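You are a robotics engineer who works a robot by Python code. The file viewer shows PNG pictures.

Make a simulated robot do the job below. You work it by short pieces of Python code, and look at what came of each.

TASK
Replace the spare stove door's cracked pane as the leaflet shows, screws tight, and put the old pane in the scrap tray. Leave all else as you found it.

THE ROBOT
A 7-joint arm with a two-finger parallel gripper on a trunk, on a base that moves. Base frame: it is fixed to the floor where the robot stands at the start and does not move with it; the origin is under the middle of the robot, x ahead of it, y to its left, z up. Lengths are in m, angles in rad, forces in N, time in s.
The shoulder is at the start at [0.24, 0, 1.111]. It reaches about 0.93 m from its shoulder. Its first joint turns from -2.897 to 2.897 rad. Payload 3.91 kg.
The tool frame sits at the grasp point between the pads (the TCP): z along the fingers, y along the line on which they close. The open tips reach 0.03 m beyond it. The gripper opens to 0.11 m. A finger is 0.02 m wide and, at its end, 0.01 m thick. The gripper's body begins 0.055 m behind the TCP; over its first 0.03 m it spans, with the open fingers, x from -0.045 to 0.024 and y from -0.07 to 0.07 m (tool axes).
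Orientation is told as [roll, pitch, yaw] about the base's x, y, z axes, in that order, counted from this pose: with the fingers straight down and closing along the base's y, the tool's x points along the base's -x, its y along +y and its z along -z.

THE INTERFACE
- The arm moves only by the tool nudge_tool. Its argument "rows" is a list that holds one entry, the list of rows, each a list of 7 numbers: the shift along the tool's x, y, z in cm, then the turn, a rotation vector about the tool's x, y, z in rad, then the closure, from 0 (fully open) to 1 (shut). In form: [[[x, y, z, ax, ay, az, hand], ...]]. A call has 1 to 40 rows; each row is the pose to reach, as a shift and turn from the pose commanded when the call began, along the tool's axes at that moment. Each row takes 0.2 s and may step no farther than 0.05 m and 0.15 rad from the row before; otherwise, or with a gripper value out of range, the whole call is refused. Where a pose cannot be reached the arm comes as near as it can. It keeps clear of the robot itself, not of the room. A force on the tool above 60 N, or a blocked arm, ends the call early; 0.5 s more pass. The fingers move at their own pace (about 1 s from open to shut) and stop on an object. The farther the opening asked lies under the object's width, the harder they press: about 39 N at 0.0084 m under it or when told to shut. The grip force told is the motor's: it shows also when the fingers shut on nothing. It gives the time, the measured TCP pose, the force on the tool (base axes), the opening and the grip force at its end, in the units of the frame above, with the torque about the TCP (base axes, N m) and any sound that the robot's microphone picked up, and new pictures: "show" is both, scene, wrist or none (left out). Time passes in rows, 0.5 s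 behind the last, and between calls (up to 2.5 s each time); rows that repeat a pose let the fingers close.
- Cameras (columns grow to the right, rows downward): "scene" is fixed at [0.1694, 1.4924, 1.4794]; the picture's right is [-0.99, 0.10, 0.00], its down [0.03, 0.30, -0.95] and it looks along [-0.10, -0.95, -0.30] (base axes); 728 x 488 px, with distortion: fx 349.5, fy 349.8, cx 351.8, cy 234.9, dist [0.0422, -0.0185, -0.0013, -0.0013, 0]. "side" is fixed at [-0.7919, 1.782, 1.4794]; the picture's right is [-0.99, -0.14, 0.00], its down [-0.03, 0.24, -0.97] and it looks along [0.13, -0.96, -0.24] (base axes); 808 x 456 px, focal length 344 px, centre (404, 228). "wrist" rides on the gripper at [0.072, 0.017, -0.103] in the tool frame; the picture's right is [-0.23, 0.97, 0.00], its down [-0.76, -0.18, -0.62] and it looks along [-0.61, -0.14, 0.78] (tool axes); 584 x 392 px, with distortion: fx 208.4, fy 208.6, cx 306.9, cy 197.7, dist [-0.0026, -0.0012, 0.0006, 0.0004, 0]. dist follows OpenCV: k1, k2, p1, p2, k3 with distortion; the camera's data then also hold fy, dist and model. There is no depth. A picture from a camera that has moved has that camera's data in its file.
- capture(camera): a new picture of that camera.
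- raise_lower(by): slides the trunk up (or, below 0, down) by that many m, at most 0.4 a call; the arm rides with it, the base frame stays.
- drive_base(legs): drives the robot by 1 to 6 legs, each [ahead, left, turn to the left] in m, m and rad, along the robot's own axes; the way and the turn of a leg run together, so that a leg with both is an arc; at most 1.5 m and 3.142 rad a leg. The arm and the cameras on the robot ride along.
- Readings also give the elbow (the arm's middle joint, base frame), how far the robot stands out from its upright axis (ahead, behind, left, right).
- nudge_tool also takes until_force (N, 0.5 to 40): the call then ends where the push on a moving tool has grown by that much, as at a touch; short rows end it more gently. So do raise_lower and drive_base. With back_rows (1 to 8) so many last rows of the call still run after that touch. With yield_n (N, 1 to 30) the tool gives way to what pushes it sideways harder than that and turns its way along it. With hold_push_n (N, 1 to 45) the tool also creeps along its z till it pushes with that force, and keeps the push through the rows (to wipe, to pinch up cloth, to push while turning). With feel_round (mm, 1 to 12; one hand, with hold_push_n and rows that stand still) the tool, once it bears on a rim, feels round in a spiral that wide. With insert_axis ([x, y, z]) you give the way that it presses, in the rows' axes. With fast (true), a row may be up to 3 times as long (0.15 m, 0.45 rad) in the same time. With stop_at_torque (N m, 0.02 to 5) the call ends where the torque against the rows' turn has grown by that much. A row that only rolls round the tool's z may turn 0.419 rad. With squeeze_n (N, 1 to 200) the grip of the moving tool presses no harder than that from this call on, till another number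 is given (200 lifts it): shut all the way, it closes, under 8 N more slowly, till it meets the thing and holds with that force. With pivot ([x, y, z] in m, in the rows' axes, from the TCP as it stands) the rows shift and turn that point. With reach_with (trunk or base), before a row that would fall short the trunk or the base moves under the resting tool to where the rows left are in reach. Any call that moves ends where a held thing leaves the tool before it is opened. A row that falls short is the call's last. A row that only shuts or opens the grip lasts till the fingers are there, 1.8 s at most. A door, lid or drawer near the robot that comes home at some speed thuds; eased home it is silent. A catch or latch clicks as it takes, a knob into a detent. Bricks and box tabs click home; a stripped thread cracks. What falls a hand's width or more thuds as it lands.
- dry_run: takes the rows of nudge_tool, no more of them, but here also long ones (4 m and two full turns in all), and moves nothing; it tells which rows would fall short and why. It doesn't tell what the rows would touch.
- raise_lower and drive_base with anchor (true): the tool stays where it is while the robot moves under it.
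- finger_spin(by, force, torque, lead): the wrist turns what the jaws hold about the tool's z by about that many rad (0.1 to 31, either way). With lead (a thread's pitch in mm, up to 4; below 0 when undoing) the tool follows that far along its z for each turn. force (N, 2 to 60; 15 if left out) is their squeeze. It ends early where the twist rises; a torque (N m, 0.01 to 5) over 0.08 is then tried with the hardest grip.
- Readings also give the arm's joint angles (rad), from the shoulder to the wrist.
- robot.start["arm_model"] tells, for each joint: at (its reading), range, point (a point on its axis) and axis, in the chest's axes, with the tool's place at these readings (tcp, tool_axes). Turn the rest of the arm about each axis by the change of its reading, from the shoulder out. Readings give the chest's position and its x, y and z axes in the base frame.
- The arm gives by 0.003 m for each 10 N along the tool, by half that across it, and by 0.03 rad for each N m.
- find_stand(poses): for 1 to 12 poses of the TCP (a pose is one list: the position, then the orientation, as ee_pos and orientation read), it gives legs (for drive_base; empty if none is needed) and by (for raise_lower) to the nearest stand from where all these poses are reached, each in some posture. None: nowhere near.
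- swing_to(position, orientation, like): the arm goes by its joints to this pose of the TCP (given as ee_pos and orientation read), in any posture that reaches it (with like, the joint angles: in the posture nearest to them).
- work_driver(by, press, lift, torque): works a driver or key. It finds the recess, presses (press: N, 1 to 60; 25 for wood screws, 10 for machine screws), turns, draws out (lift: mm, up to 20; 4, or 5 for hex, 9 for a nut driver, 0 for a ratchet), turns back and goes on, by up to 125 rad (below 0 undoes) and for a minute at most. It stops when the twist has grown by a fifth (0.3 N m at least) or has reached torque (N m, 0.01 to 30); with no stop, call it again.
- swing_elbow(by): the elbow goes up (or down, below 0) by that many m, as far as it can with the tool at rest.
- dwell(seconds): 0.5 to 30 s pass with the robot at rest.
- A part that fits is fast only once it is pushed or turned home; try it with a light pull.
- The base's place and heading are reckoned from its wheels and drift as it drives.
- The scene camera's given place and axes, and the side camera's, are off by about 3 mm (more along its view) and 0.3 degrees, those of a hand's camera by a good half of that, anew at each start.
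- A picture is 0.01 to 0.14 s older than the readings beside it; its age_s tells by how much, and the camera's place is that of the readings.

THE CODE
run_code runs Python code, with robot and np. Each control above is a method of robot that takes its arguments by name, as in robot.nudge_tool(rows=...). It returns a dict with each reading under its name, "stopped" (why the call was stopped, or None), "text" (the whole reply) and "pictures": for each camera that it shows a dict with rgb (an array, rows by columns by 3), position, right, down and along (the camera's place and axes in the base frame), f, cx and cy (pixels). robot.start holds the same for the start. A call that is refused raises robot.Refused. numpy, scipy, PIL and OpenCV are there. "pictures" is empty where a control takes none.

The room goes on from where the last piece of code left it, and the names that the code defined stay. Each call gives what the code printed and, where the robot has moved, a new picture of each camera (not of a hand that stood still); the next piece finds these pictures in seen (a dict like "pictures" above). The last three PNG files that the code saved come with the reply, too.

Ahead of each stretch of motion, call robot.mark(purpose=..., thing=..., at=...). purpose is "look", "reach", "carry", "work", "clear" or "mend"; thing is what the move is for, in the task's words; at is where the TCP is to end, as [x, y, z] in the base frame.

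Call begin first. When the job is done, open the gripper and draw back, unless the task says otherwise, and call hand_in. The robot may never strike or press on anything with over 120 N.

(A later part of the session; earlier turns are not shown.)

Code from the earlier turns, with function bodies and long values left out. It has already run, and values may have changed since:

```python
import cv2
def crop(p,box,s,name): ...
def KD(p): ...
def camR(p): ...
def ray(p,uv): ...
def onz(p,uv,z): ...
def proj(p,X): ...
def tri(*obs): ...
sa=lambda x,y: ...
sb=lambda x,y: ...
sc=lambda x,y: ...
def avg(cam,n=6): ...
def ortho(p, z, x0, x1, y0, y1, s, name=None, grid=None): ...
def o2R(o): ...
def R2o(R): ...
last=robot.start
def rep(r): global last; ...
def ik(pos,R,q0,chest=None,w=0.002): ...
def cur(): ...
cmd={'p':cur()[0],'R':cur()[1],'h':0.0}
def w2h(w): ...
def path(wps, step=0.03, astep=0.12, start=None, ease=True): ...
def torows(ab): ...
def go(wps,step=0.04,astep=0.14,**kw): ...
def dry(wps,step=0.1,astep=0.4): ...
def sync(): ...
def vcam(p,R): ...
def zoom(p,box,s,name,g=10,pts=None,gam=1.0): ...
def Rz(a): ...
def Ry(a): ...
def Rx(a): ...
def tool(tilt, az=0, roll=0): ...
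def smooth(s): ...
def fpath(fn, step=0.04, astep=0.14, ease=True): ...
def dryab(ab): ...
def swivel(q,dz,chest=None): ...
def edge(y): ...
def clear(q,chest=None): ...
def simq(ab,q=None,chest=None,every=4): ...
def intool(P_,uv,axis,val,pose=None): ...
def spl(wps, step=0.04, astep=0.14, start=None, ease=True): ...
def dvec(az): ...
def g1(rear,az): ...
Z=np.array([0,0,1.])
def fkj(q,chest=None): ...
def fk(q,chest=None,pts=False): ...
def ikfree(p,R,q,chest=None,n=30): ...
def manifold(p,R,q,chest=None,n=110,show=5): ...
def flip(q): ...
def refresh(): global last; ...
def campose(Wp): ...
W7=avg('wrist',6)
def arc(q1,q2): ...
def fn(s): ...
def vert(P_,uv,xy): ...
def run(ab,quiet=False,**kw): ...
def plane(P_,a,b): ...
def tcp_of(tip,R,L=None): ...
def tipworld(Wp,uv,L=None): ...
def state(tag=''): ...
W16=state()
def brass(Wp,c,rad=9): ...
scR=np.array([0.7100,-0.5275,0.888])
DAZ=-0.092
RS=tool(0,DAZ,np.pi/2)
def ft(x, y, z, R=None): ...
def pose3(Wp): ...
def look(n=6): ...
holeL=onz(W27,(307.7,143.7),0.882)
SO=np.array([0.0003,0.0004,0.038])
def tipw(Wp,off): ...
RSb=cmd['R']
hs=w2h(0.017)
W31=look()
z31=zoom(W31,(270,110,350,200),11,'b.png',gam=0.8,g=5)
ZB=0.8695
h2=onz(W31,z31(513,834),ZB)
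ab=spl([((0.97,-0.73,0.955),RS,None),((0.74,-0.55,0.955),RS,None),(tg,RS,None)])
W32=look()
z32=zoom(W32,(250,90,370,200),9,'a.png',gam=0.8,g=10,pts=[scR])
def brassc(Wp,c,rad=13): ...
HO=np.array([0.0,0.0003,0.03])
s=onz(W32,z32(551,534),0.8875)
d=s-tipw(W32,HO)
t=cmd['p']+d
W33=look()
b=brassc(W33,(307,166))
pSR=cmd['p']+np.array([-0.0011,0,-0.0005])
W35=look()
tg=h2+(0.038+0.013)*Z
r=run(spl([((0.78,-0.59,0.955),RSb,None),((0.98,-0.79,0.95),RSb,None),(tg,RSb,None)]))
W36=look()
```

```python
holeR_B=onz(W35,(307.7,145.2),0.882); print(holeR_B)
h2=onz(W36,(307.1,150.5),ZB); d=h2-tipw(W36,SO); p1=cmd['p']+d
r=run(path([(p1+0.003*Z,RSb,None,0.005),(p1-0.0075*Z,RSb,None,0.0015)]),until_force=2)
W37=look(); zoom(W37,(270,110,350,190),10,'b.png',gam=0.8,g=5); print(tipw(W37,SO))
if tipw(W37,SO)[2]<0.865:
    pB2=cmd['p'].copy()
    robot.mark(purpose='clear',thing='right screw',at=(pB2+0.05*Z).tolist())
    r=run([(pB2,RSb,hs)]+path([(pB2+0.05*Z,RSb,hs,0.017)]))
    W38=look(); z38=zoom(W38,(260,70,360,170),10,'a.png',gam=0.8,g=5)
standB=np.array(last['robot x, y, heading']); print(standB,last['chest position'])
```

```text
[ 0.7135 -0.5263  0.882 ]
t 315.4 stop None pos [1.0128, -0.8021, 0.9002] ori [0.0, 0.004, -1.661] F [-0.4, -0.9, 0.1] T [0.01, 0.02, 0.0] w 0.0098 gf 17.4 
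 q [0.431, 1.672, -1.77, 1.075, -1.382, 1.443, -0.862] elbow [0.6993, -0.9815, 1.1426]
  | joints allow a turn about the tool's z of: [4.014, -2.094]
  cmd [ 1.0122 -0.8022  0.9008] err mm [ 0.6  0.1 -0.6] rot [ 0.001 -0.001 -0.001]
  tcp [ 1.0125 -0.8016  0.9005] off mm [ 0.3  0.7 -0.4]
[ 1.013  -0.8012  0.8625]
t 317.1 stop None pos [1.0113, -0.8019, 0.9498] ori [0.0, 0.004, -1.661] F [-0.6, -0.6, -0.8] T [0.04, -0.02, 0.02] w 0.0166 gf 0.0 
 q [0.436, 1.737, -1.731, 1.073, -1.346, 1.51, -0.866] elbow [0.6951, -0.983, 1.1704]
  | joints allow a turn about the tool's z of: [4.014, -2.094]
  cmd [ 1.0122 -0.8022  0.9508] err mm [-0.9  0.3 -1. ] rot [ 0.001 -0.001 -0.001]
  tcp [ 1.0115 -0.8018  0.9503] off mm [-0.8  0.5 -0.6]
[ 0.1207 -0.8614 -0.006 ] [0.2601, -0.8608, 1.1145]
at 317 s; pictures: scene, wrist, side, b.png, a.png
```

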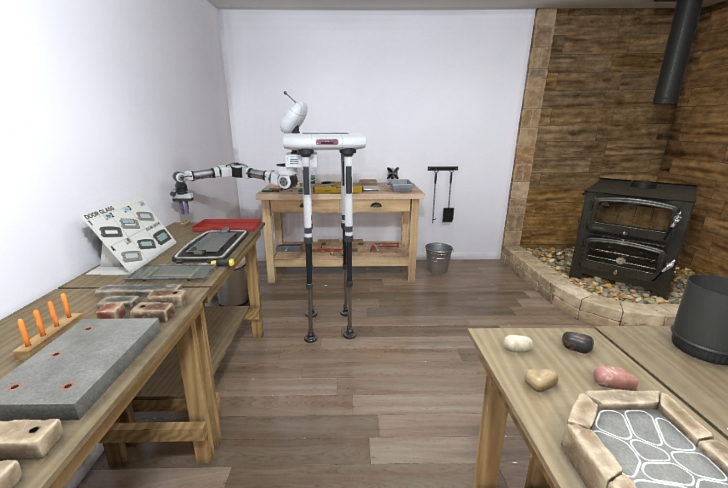

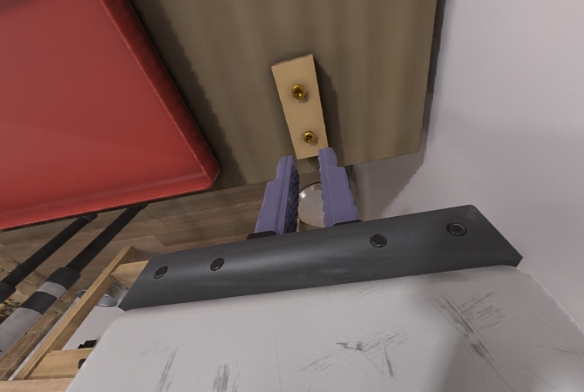

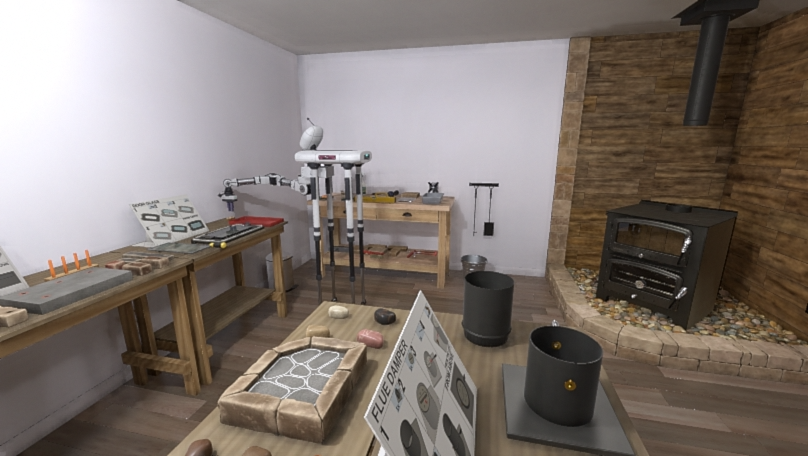

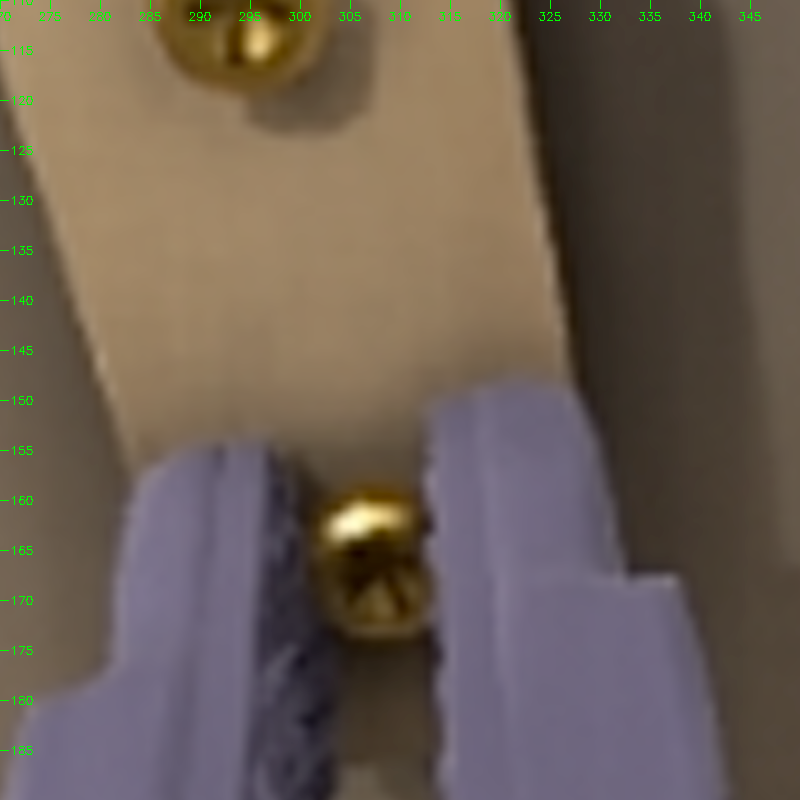

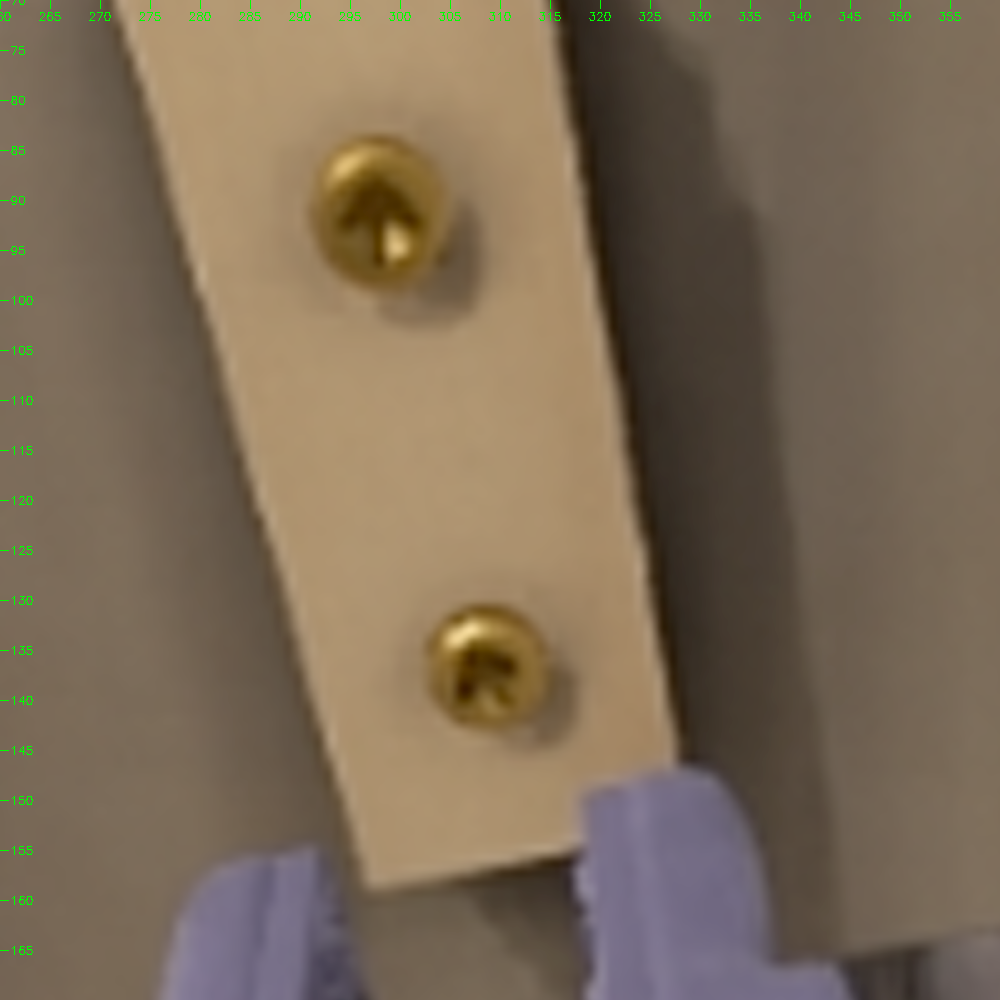

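```python
ortho(W16,0.88,0.5,0.95,-0.9,-0.45,2000,'a.png',0.025)
ortho(W7,0.88,0.5,0.98,-0.9,-0.45,2000,'b.png',0.025)
chA=np.array([0.0062,-0.2869,1.1119])
def RP_(phi,az,side): return tool(np.pi/2-np.radians(phi),az,side*np.pi/2)
qA=np.array([0.86,1.75,-1.72,1.12,-1.36,1.48,-1.2])
for D in [(0,0,0),(0,0.08,0),(0,0.0,-0.1)]:
  c_=chA+np.array(D)
  for side in (1,):
    print('=====',D,side)
    q,_=ik(np.array([0.71,-0.53,0.95]),RS,qA,c_)
    st=(np.array([0.71,-0.53,0.95]),RS,0)
    for wp in [((0.635,-0.34,0.9),RP_(50,DAZ,side),0),((0.655,-0.34,0.92),RP_(17,DAZ,side),0),((0.66,-0.45,0.97),RP_(17,DAZ-0.5,side),0),((0.735,-0.645,0.97),RP_(20,DAZ-np.pi/2,side),0),((0.735,-0.645,0.92),RP_(24,DAZ-np.pi/2,side),0),((0.735,-0.625,0.89),RP_(50,DAZ-np.pi/2,side),0),((0.66,-0.2,1.0),RP_(30,DAZ,side),0),((0.635,0.04,0.868),RP_(2,DAZ,side),0)]:
        ab=spl([wp],start=st); st=ab[-1]
        for p,R,h in ab: q,e=ik(p,R,q,c_)
        print(q.round(2),round(e,4),fk(q,c_,True)[2][3].round(2),round(clear(q,c_),3))
```

```text
===== (0, 0, 0) 1
[ 1.16  1.63 -1.76  2.15 -2.31  1.12 -0.26] 0.0 [ 0.28 -0.6   1.13] 0.136
[-1.13  1.15  1.88  2.22 -2.86  1.09 -3.  ] 0.0332 [ 0.28 -0.01  0.95] 0.081
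[-1.01  1.26  1.84  2.15 -2.86  0.63 -3.  ] 0.0667 [ 0.32 -0.02  0.99] 0.066
[-0.16  1.44  1.65  0.78 -2.86 -1.04 -3.  ] 0.0529 [ 0.46 -0.27  1.06] 0.077
[-0.14  1.42  1.73  0.76 -2.86 -1.02 -3.  ] 0.0428 [ 0.46 -0.27  1.05] 0.046
[ 0.25  1.45  2.08  0.03 -2.86 -1.4  -3.  ] 0.0733 [ 0.44 -0.41  1.05] 0.085
[-0.52  1.36  1.48  0.03 -2.86 -1.11 -3.  ] 0.3326 [ 0.43 -0.14  1.04] 0.033
[-0.89  1.09  1.02  0.03 -2.86 -1.3  -2.6 ] 0.1622 [ 0.34 -0.05  0.96] 0.039
===== (0, 0.08, 0) 1
[ 1.33  1.59 -1.73  2.1  -2.25  1.02 -0.49] 0.0 [ 0.22 -0.55  1.11] 0.136
[ 0.82  0.16 -0.53  2.18 -2.86  1.05 -1.7 ] 0.006 [ 0.18 -0.26  0.76] 0.093
[ 1.05  2.16 -2.29  2.09 -2.85  1.14  0.81] 0.0 [ 0.28 -0.47  1.29] 0.113
[ 0.64  1.72 -2.3   0.75 -2.14  1.48  0.34] 0.0 [ 0.41 -0.4   1.14] 0.11
[ 0.63  1.64 -2.28  0.69 -2.12  1.42  0.34] 0.0 [ 0.41 -0.4   1.11] 0.073
[ 0.7   1.63 -2.06  0.65 -1.85  1.37  0.13] 0.0 [ 0.4  -0.42  1.12] 0.117
[ 0.96  2.08 -1.88  2.24 -2.56  1.02  0.35] 0.0 [ 0.32 -0.45  1.28] 0.191
[-0.07  1.78 -2.46  1.88 -2.86  1.78  0.95] 0.0 [ 0.46 -0.16  1.16] 0.108
===== (0, 0.0, -0.1) 1
[ 1.19  1.84 -1.58  2.16 -2.02  1.11 -0.32] 0.0 [ 0.27 -0.6   1.11] 0.136
[ 1.24  1.63 -1.67  2.3  -2.86  1.14 -0.03] 0.0081 [ 0.26 -0.62  1.03] 0.098
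[ 1.21  1.9  -1.7   2.18 -2.66  1.43  0.26] 0.0 [ 0.26 -0.6   1.13] 0.113
[ 0.72  1.75 -1.82  0.98 -2.46  1.83  0.21] 0.0 [ 0.39 -0.5   1.07] 0.11
[ 0.73  1.68 -1.81  0.98 -2.45  1.8   0.25] 0.0 [ 0.4  -0.5   1.04] 0.073
[ 0.78  1.63 -1.58  0.94 -2.2   1.75  0.17] 0.0 [ 0.39 -0.52  1.03] 0.111
[ 0.84  1.81 -1.44  2.16 -2.35  1.43 -0.06] 0.0 [ 0.36 -0.53  1.1 ] 0.191
[-0.04  1.78 -2.11  1.83 -2.86  1.81  0.6 ] 0.0 [ 0.46 -0.25  1.07] 0.099
at 317 s; pictures: a.png, b.png
```

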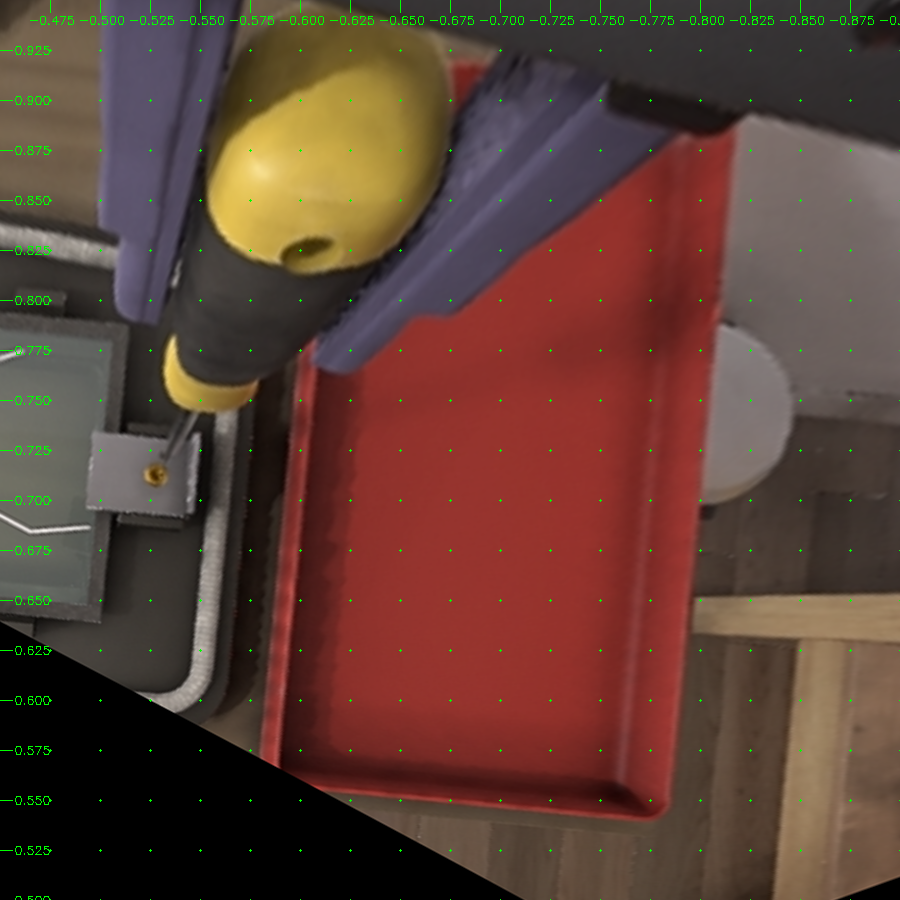

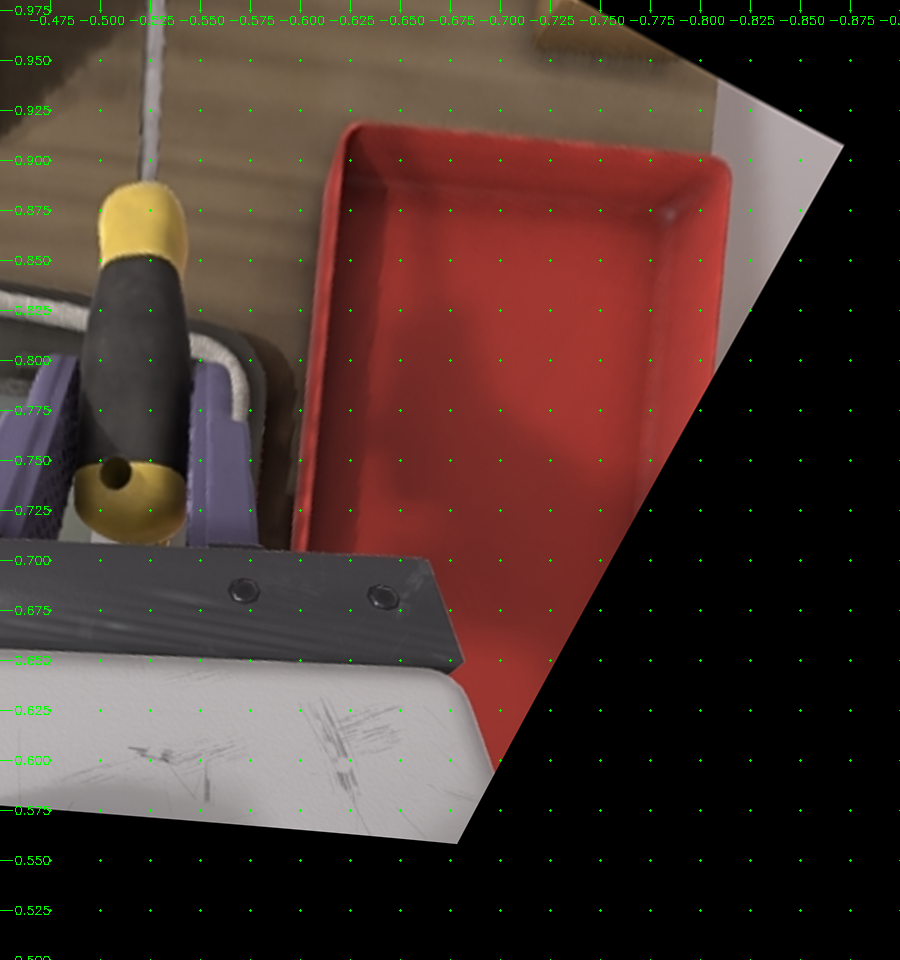

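```python
U=dvec(DAZ); V=np.array([-U[1],U[0],0])
RC=tool(0,DAZ,0)
tabR=holeR_B-0.017*V
tg=ft(tabR[0],tabR[1],0.908)
robot.mark(purpose='reach',thing='right clip',at=ft(tabR[0],tabR[1],0.886).tolist())
ab=spl([((0.75,-0.575,0.955),tool(0,DAZ,0.15),None),(tg,RC,None)]); dryab(ab); simq(ab,every=0)
r=run(ab)
W39=look(); z39=zoom(W39,(250,100,390,210),8,'a.png',gam=0.8,g=10,pts=[holeR_B,tabR+0.014*Z-0.019*U,tabR+0.014*Z+0.019*U])
```

```text
13 rows: every row is in reach
12 [ 0.21  1.75 -1.63  1.9  -1.42  1.46 -1.38] 0.0 elbow [ 0.714 -0.903  1.178] clr 0.208
min clr 0.206
t 320.2 stop None pos [0.7103, -0.5442, 0.9351] ori [0.0, -0.005, -0.093] F [-0.6, -0.4, 0.0] T [-0.03, 0.03, 0.0] w 0.0166 gf 0.1 
 q [0.215, 1.754, -1.634, 1.915, -1.422, 1.45, -1.368] elbow [0.7153, -0.9017, 1.178]
  | joints allow a turn about the tool's z of: [4.538, -1.571]
  cmd [ 0.7119 -0.5432  0.938 ] err mm [-1.6 -1.  -2.9] rot [-0.    -0.005 -0.001]
  tcp [ 0.7099 -0.5436  0.9354] off mm [-2.  -0.4 -2.6]
at 320 s; pictures: scene, wrist, side, a.png
```

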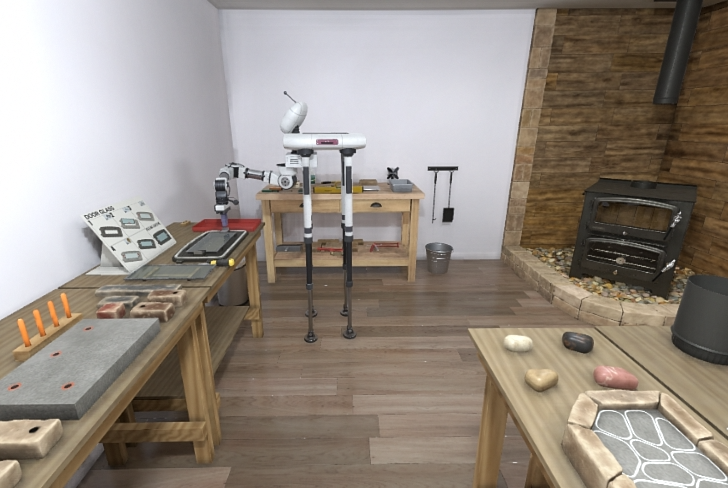

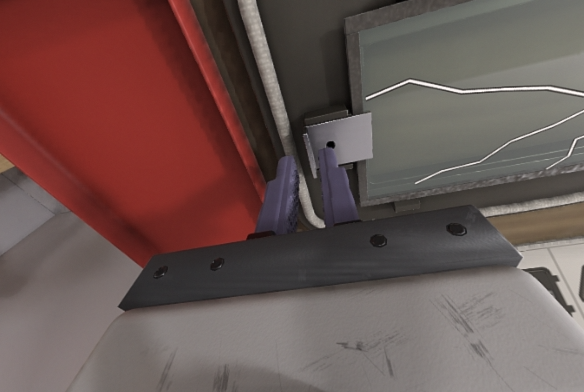

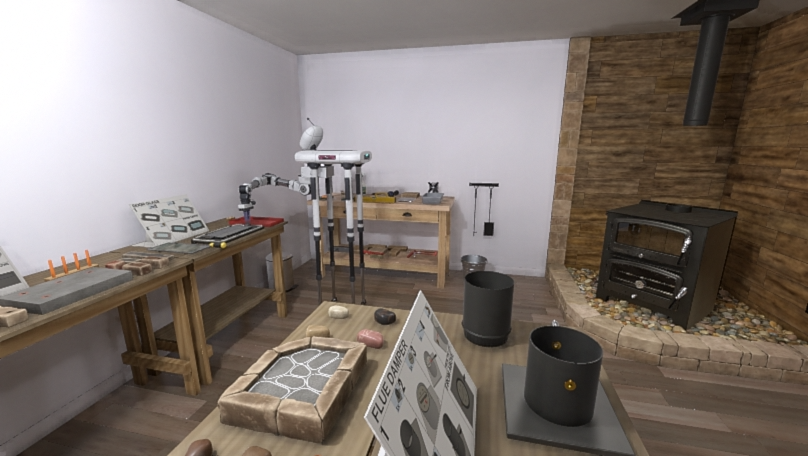

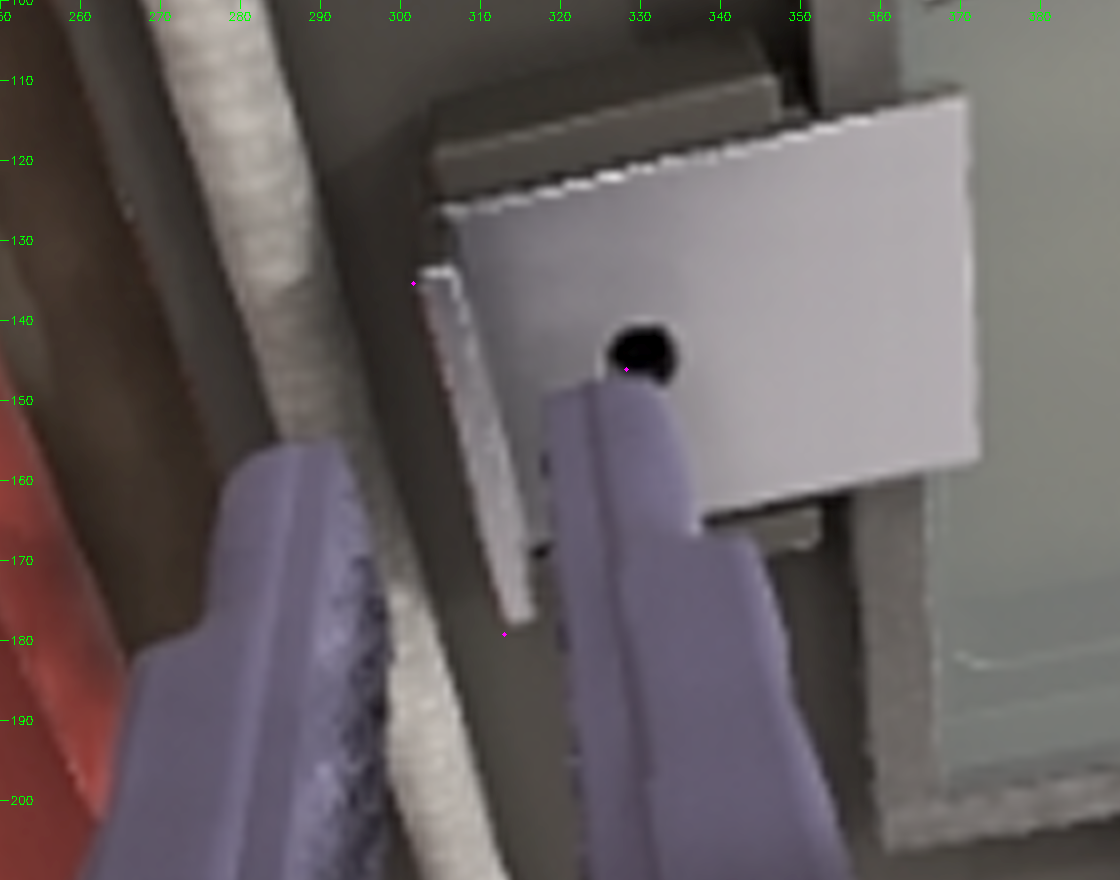

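```python
a,b=onz(W39,(304.9,133.5),0.896),onz(W39,(315.0,178),0.896); print(a,b,np.arctan2(b[1]-a[1],b[0]-a[0]))
m=(a+b)/2; m[2]=0.8855; d=m-tipw(W39,HO); t=cmd['p']+d-np.array([0.001,0,0])
r=run(path([(t+0.013*Z,RC,None,0.007),(t,RC,None,0.0045)]),until_force=2.5)
W40=look(); z40=zoom(W40,(250,100,390,210),8,'b.png',gam=0.8,g=10,pts=[tipw(W40,HO-[0,0,0.0105])])
assert not r['stopped']
r=run([(t,RC,1.0)],squeeze_n=25); pCR=t.copy()
W41=look(); z41=zoom(W41,(250,100,390,210),8,'a.png',gam=0.8,g=10)
```

```text
[ 0.6924 -0.5389  0.896 ] [ 0.7302 -0.5431  0.896 ] -0.11011264400429312
t 321.6 stop None pos [0.7122, -0.5419, 0.9175] ori [0.002, -0.003, -0.093] F [0.0, 0.5, 0.3] T [0.02, 0.0, -0.04] w 0.0166 gf 0.0 
 q [0.202, 1.73, -1.667, 1.906, -1.454, 1.428, -1.365] elbow [0.7163, -0.9033, 1.1681]
  | joints allow a turn about the tool's z of: [4.538, -1.571]
  cmd [ 0.7122 -0.5409  0.9181] err mm [ 0.  -1.  -0.6] rot [ 0.002 -0.003 -0.001]
  tcp [ 0.7115 -0.5413  0.9175] off mm [-0.7 -0.4 -0.6]
t 322.6 stop None pos [0.7121, -0.5419, 0.9176] ori [0.002, -0.003, -0.093] F [-0.1, 0.0, 0.5] T [-0.02, -0.07, 0.02] w 0.0019 gf 28.4 
 q [0.202, 1.73, -1.667, 1.906, -1.454, 1.428, -1.365] elbow [0.7163, -0.9033, 1.1681]
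  | mean force: [0.04, -0.2, 0.13]
  | joints allow a turn about the tool's z of: [4.538, -1.571]
  cmd [ 0.7122 -0.5409  0.9181] err mm [-0.1 -1.  -0.5] rot [ 0.002 -0.003 -0.001]
  tcp [ 0.7114 -0.5413  0.9176] off mm [-0.7 -0.4 -0.6]
at 323 s; pictures: scene, wrist, side, b.png, a.png
```

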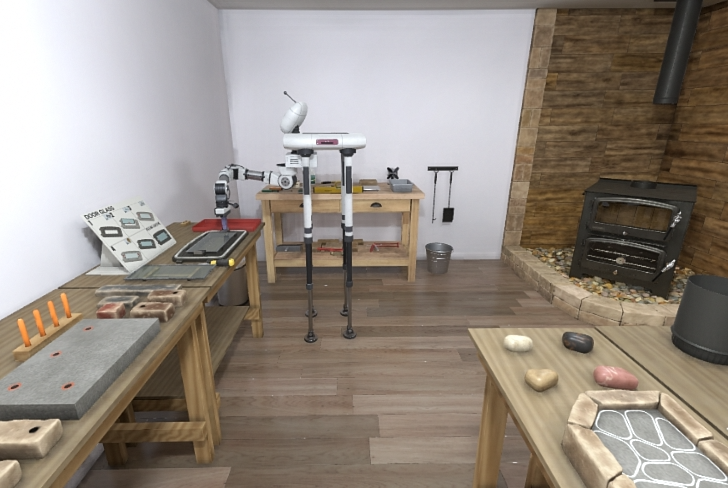

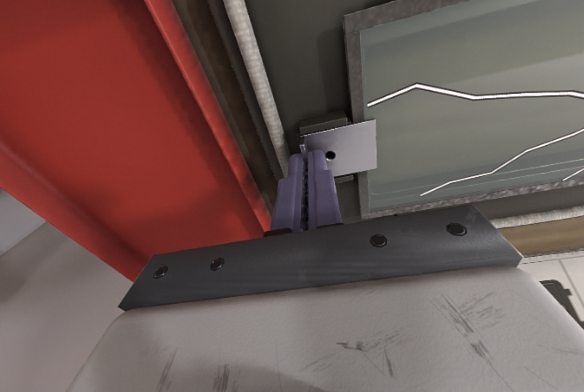

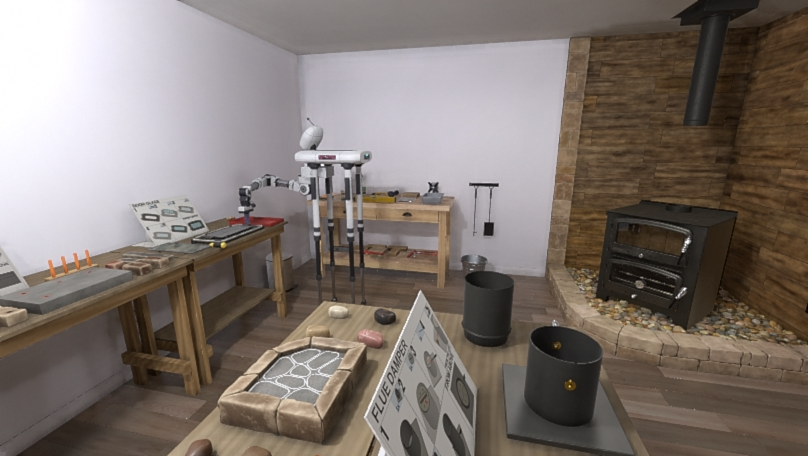

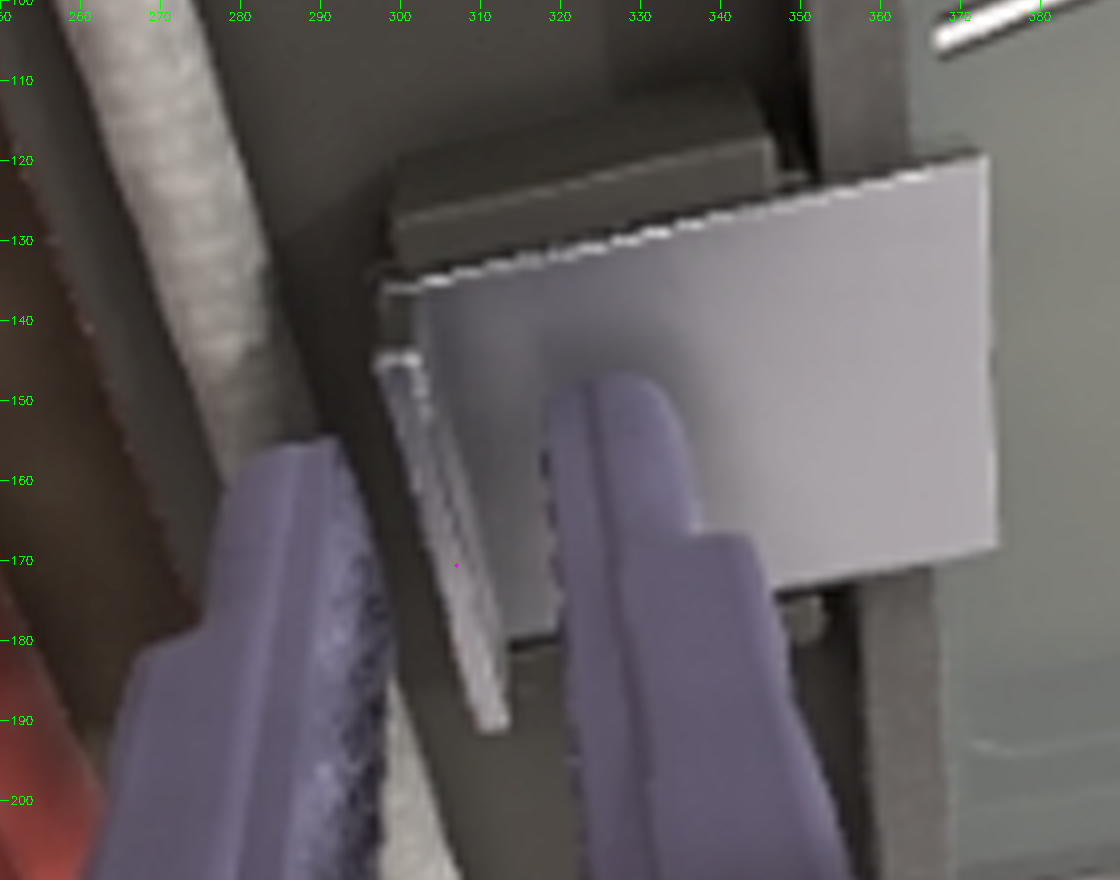

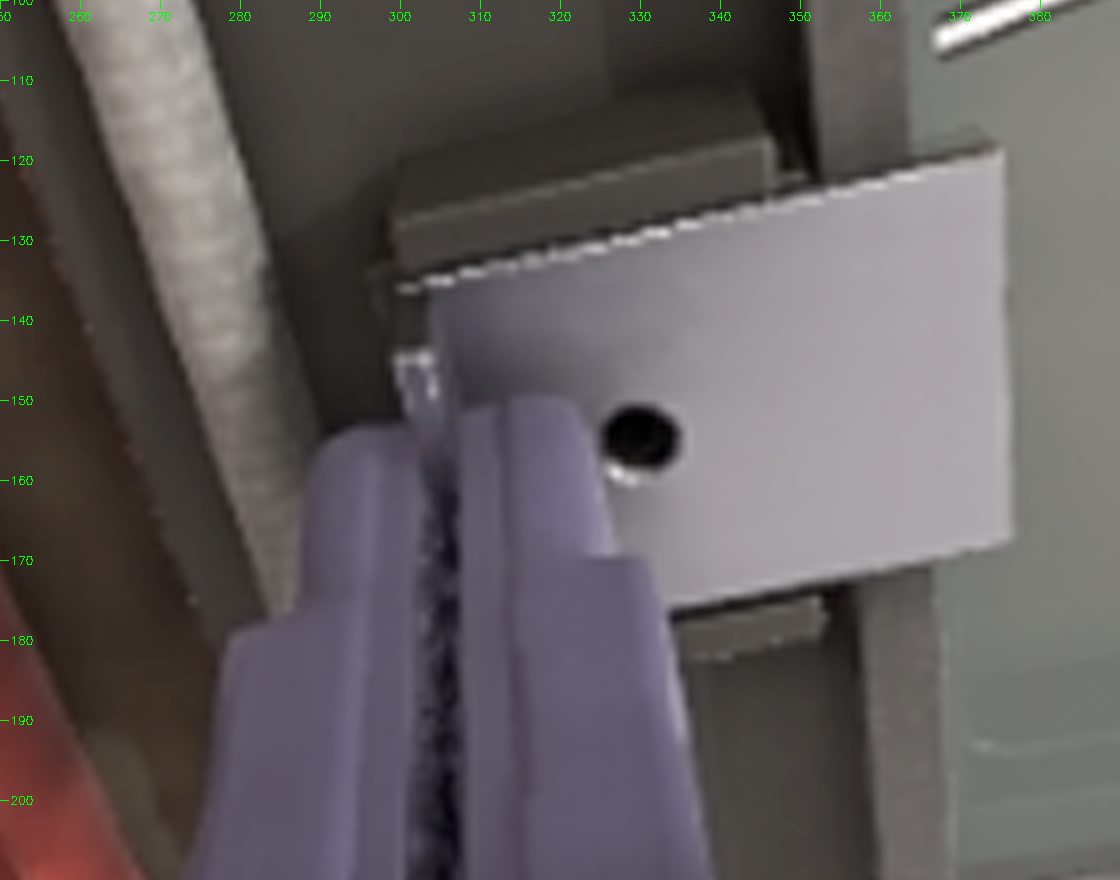

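```python
pk=np.array([0.885,-0.555,0.890])
robot.mark(purpose='carry',thing='right clip',at=pk.tolist())
r=run(spl([(pCR+0.008*Z,RC,None),(pCR+np.array([0.04,0,0.022]),RC,None),(pk+np.array([-0.02,0,0.035]),RC,None),(pk+0.008*Z,RC,None)],step=0.03))
W42=look()
assert not r['stopped']
r=run(path([(pk-0.004*Z,RC,None,0.002)]),until_force=2)
pkR=cmd['p'].copy()
robot.mark(purpose='clear',thing='right clip',at=(pkR+0.06*Z).tolist())
r=run([(pkR,RC,hs)]+path([(pkR+0.06*Z,RC,hs,0.02)]))
W43=look(); z43=zoom(W43,(200,0,440,220),5,'a.png',gam=0.8,g=10)
```

```text
t 324.6 stop None pos [0.8856, -0.5568, 0.8967] ori [-0.001, 0.002, -0.093] F [-0.4, 0.2, -0.4] T [-0.01, 0.01, 0.0] w 0.002 gf 23.8 
 q [0.134, 1.651, -1.707, 1.346, -1.459, 1.457, -1.855] elbow [0.7197, -0.8756, 1.137]
  | joints allow a turn about the tool's z of: [4.887, -1.047]
  cmd [ 0.885 -0.555  0.898] err mm [ 0.6 -1.8 -1.3] rot [-0.001  0.002 -0.001]
  tcp [ 0.8849 -0.5559  0.8967] off mm [-0.1 -0.9 -1.3]
t 326.5 stop stopped in row 6: the force on the tool changed by as much as was asked; the commanded pose now lies on the row's line, as far along as the tool got pos [0.8853, -0.5556, 0.8882] ori [-0.001, 0.0, -0.093] F [-0.5, -0.7, 0.4] T [-0.01, 0.01, -0.03] w 0.002 gf 24.1 
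 q [0.131, 1.639, -1.717, 1.342, -1.47, 1.443, -1.854] elbow [0.7214, -0.8766, 1.133]
  | joints allow a turn about the tool's z of: [4.887, -1.047]
  | stopped in row 6: the force on the tool changed by as much as was asked; the commanded pose now lies on the row's line, as far along as the tool got
  cmd [ 0.885  -0.555   0.8882] err mm [ 0.3 -0.6  0. ] rot [-0.001  0.    -0.001]
t 328.0 stop None pos [0.8865, -0.5549, 0.9491] ori [-0.001, 0.0, -0.093] F [-0.5, 0.8, -0.2] T [0.0, 0.0, 0.03] w 0.0169 gf 0.1 
 q [0.136, 1.719, -1.655, 1.339, -1.408, 1.524, -1.861] elbow [0.7173, -0.8748, 1.165]
  | joints allow a turn about the tool's z of: [5.061, -1.047]
  cmd [ 0.885  -0.555   0.9482] err mm [1.5 0.1 0.9] rot [-0.001  0.    -0.001]
  tcp [ 0.8853 -0.5552  0.949 ] off mm [ 0.3 -0.2  0.8]
at 328 s; pictures: scene, wrist, side, a.png
```

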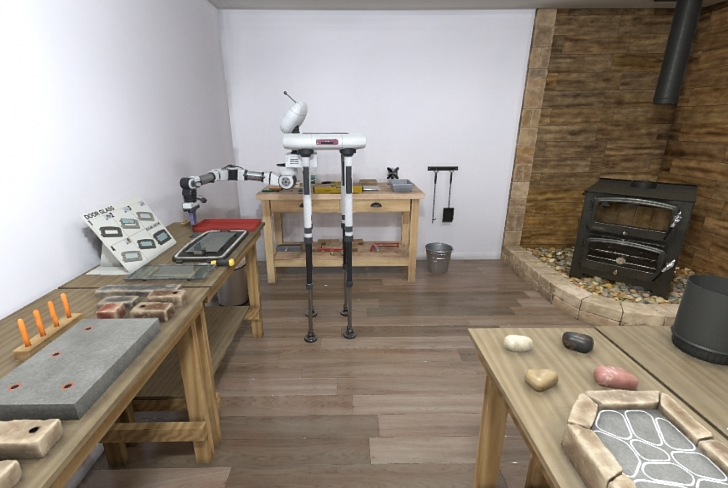

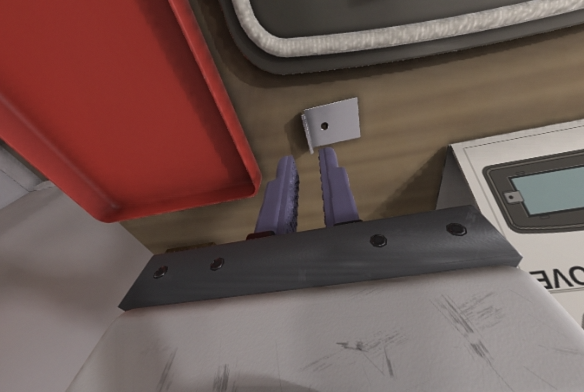

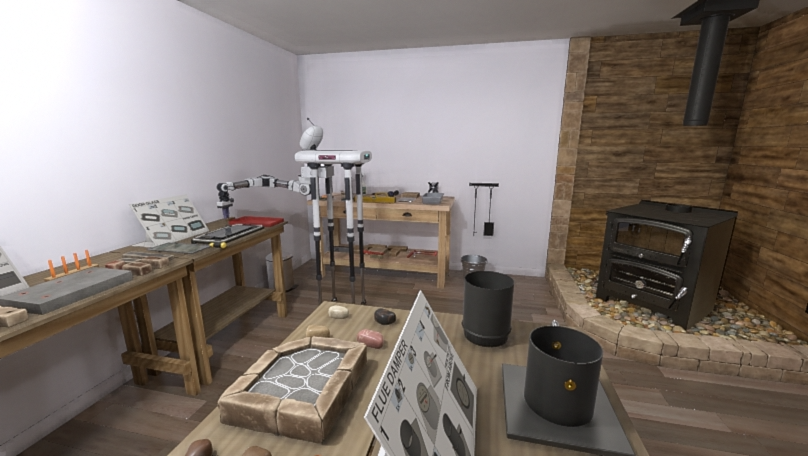

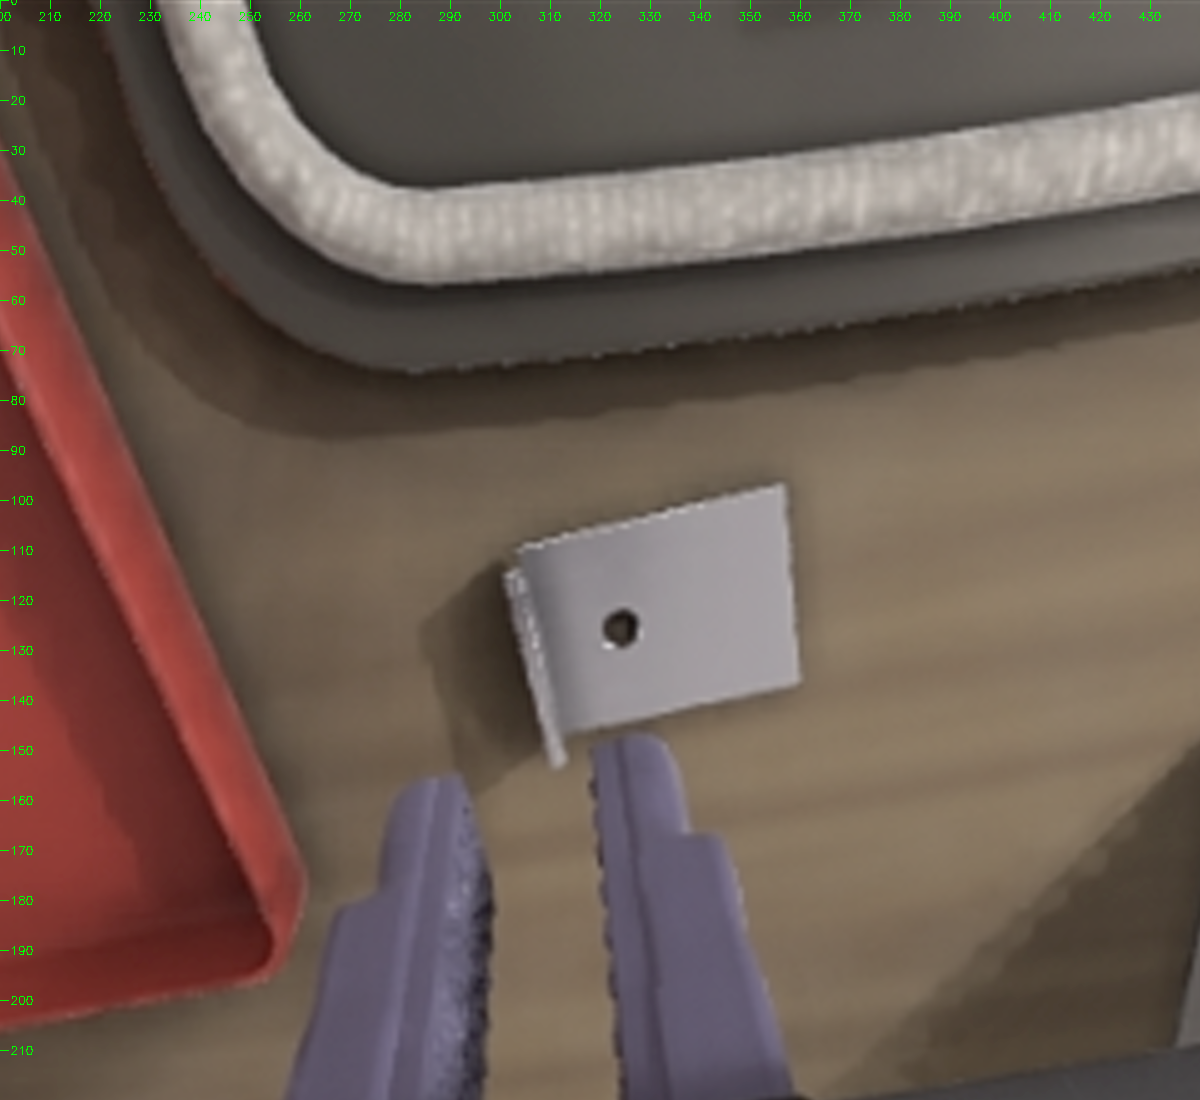

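```python
def drive(dx,dy):
    h=last['robot x, y, heading'][2]; c,s=np.cos(h),np.sin(h)
    off=cmd['p']-pose3(avg('wrist',1))[0]; Rc=cmd['R']
    r=rep(robot.drive_base(legs=[[float(c*dx+s*dy),float(-s*dx+c*dy),0.0]])); print(r['robot x, y, heading'],r['chest position'])
    cmd['p']=pose3(avg('wrist',1))[0]+off; cmd['R']=Rz(r['robot x, y, heading'][2]-h)@Rc
    return r
tabL=holeL+0.0165*V
robot.mark(purpose='reach',thing='left clip',at=ft(tabL[0],tabL[1],0.886).tolist())
r=drive(tabL[0]-0.8853,tabL[1]+0.5552)
W44=look(); z44=zoom(W44,(220,90,360,200),8,'a.png',gam=0.8,g=10,pts=[holeL,tabL+0.014*Z-0.019*U,tabL+0.014*Z+0.019*U])
```

```text
t 331.7 stop None pos [0.7526, -0.1713, 0.9484] ori [0.0, 0.001, -0.106] F [-0.2, -0.8, 0.4] T [0.02, -0.01, 0.04] w 0.0169 gf 0.0 
 q [0.136, 1.717, -1.655, 1.337, -1.408, 1.524, -1.862] elbow [0.5814, -0.4888, 1.1631]
[-0.0154, -0.4629, -0.021] [0.1253, -0.4698, 1.1148]
  tcp [ 0.753  -0.172   0.9485] off mm [ 0.3 -0.2  0.8]
at 332 s; pictures: scene, wrist, side, a.png
```

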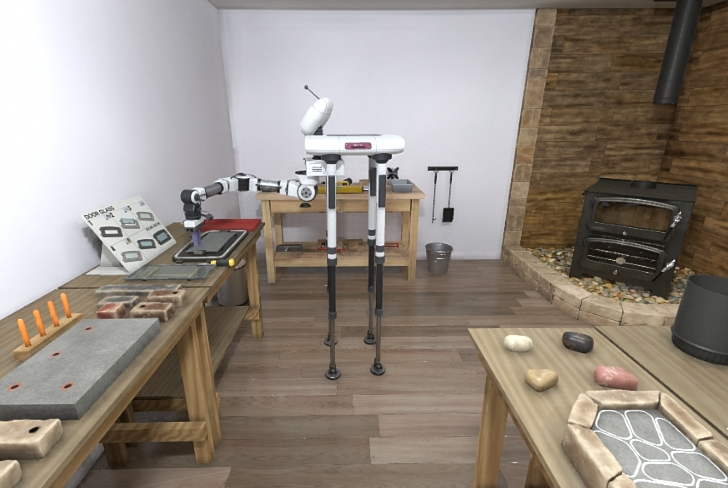

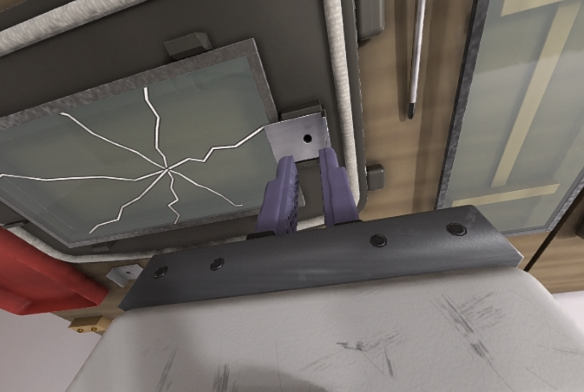

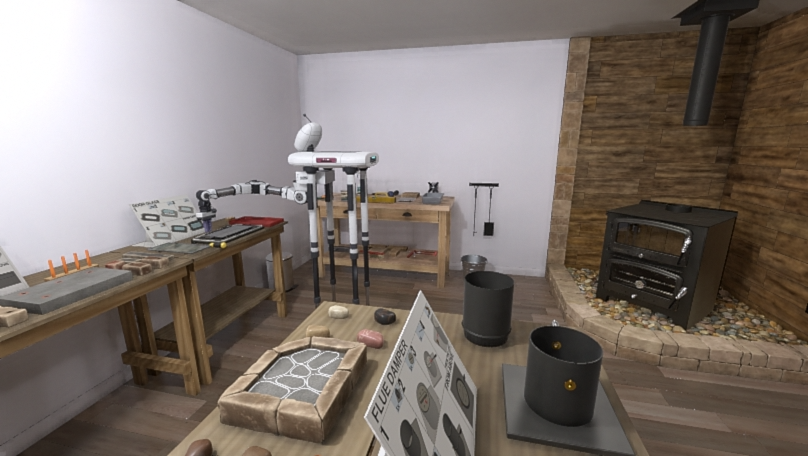

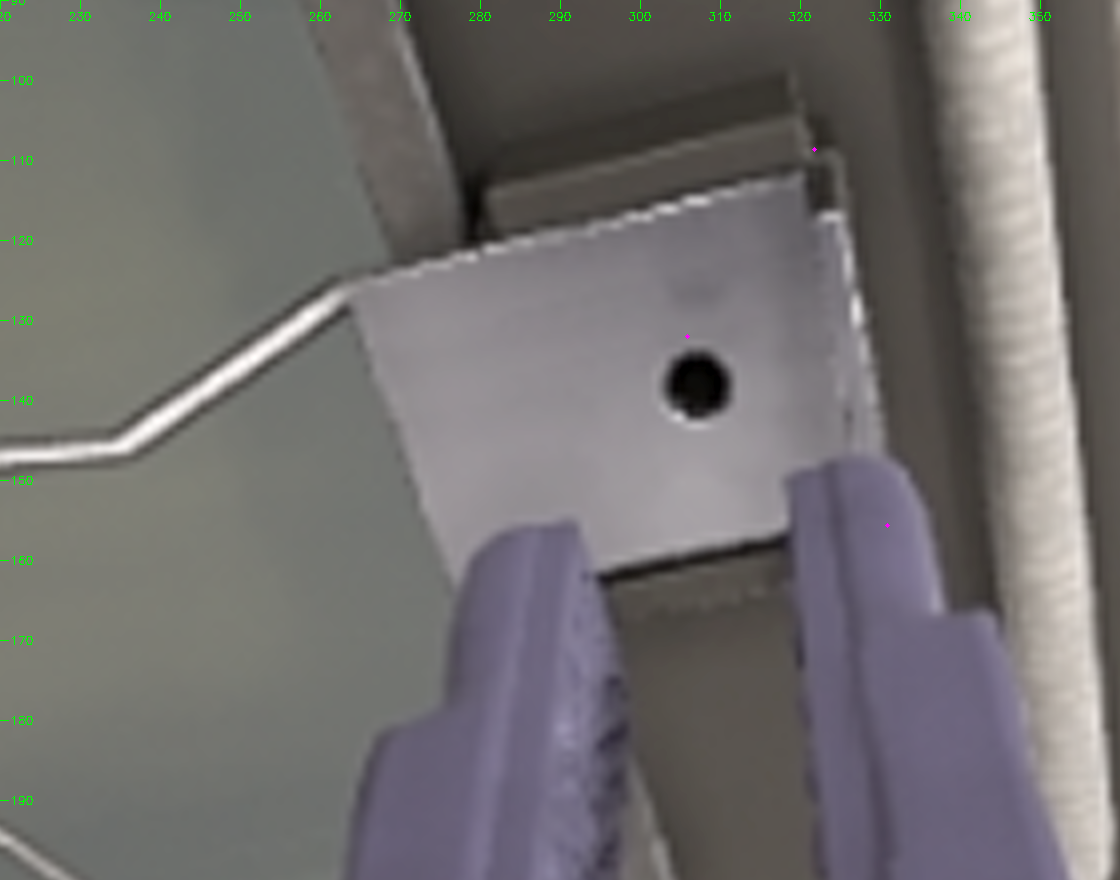

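```python
hL=onz(W44,z44(696,386),0.882); te=onz(W44,z44(828,216),0.896); print(hL,te)
def edgefit(Wp,A_,B_,hw=0.004,n=40,sign=0,ch=None):
    # refine a straight world edge A_->B_ (same z) ; returns two refined points
    A_=np.array(A_,float);B_=np.array(B_,float);d=(B_-A_)/np.linalg.norm(B_-A_);nn=np.array([-d[1],d[0],0])
    g=Wp['rgb'].astype(np.float32); g=g.mean(2) if ch is None else ch(g)
    ts=np.linspace(0,1,n);os_=np.linspace(-hw,hw,81);res=[]
    for t in ts:
        uv=proj(Wp,A_+(B_-A_)*t+os_[:,None]*nn).astype(np.float32)
        v=cv2.remap(g,uv[None,:,0],uv[None,:,1],cv2.INTER_CUBIC)[0]; gr=np.gradient(cv2.GaussianBlur(v[None],(0,0),4)[0])
        gr=np.abs(gr) if sign==0 else sign*gr; res.append(os_[np.argmax(gr)])
    res=np.array(res);k=np.ones(n,bool)
    for i in range(5):
        c=np.polyfit(ts[k],res[k],1);e=np.abs(res-np.polyval(c,ts));k=e<max(np.percentile(e,70),2e-4)
    a=A_+nn*c[1];b=B_+nn*(c[0]+c[1]); return a,b,float(np.arctan2(b[1]-a[1],b[0]-a[0])),float(np.std(e[k]))
a=onz(W44,(10,106),0.8795);b=onz(W44,(244,56.5),0.8795)
e=edgefit(W44,a,b,0.003,ch=lambda g:g[...,1]); print(e,e[2]-np.pi/2)
ortho(W44,0.8795,0.62,0.88,-0.56,-0.06,3000,'c.png',0.025)
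daz=e[2]-np.pi/2
assert -0.125<daz<-0.075
RC2=tool(0,daz,0); m=te+0.019*dvec(daz); m[2]=0.8865; print(m, (m-hL)@V,(m-hL)@U)
d=m-tipw(W44,HO); t=cmd['p']+d
r=run(spl([(t+0.022*Z,RC2,None),(t+0.012*Z,RC2,None)],step=0.012))
W45=look(); z45=zoom(W45,(230,100,370,210),8,'a.png',gam=0.8,g=10,pts=[tipw(W45,HO)*[1,1,0]+0.896*Z])
```

```text
[ 0.7499 -0.1705  0.882 ] [ 0.7331 -0.1519  0.896 ]
(array([ 0.6498, -0.3834,  0.8795]), array([ 0.6816, -0.1925,  0.8795]), 1.4059397784118524, 0.000453729344932977) -0.1648565483830442
Traceback (most recent call last):
  File "code62", line 20, in <module>
    assert -0.125<daz<-0.075
           ^^^^^^^^^^^^^^^^^
AssertionError
at 332 s; pictures: c.png
```

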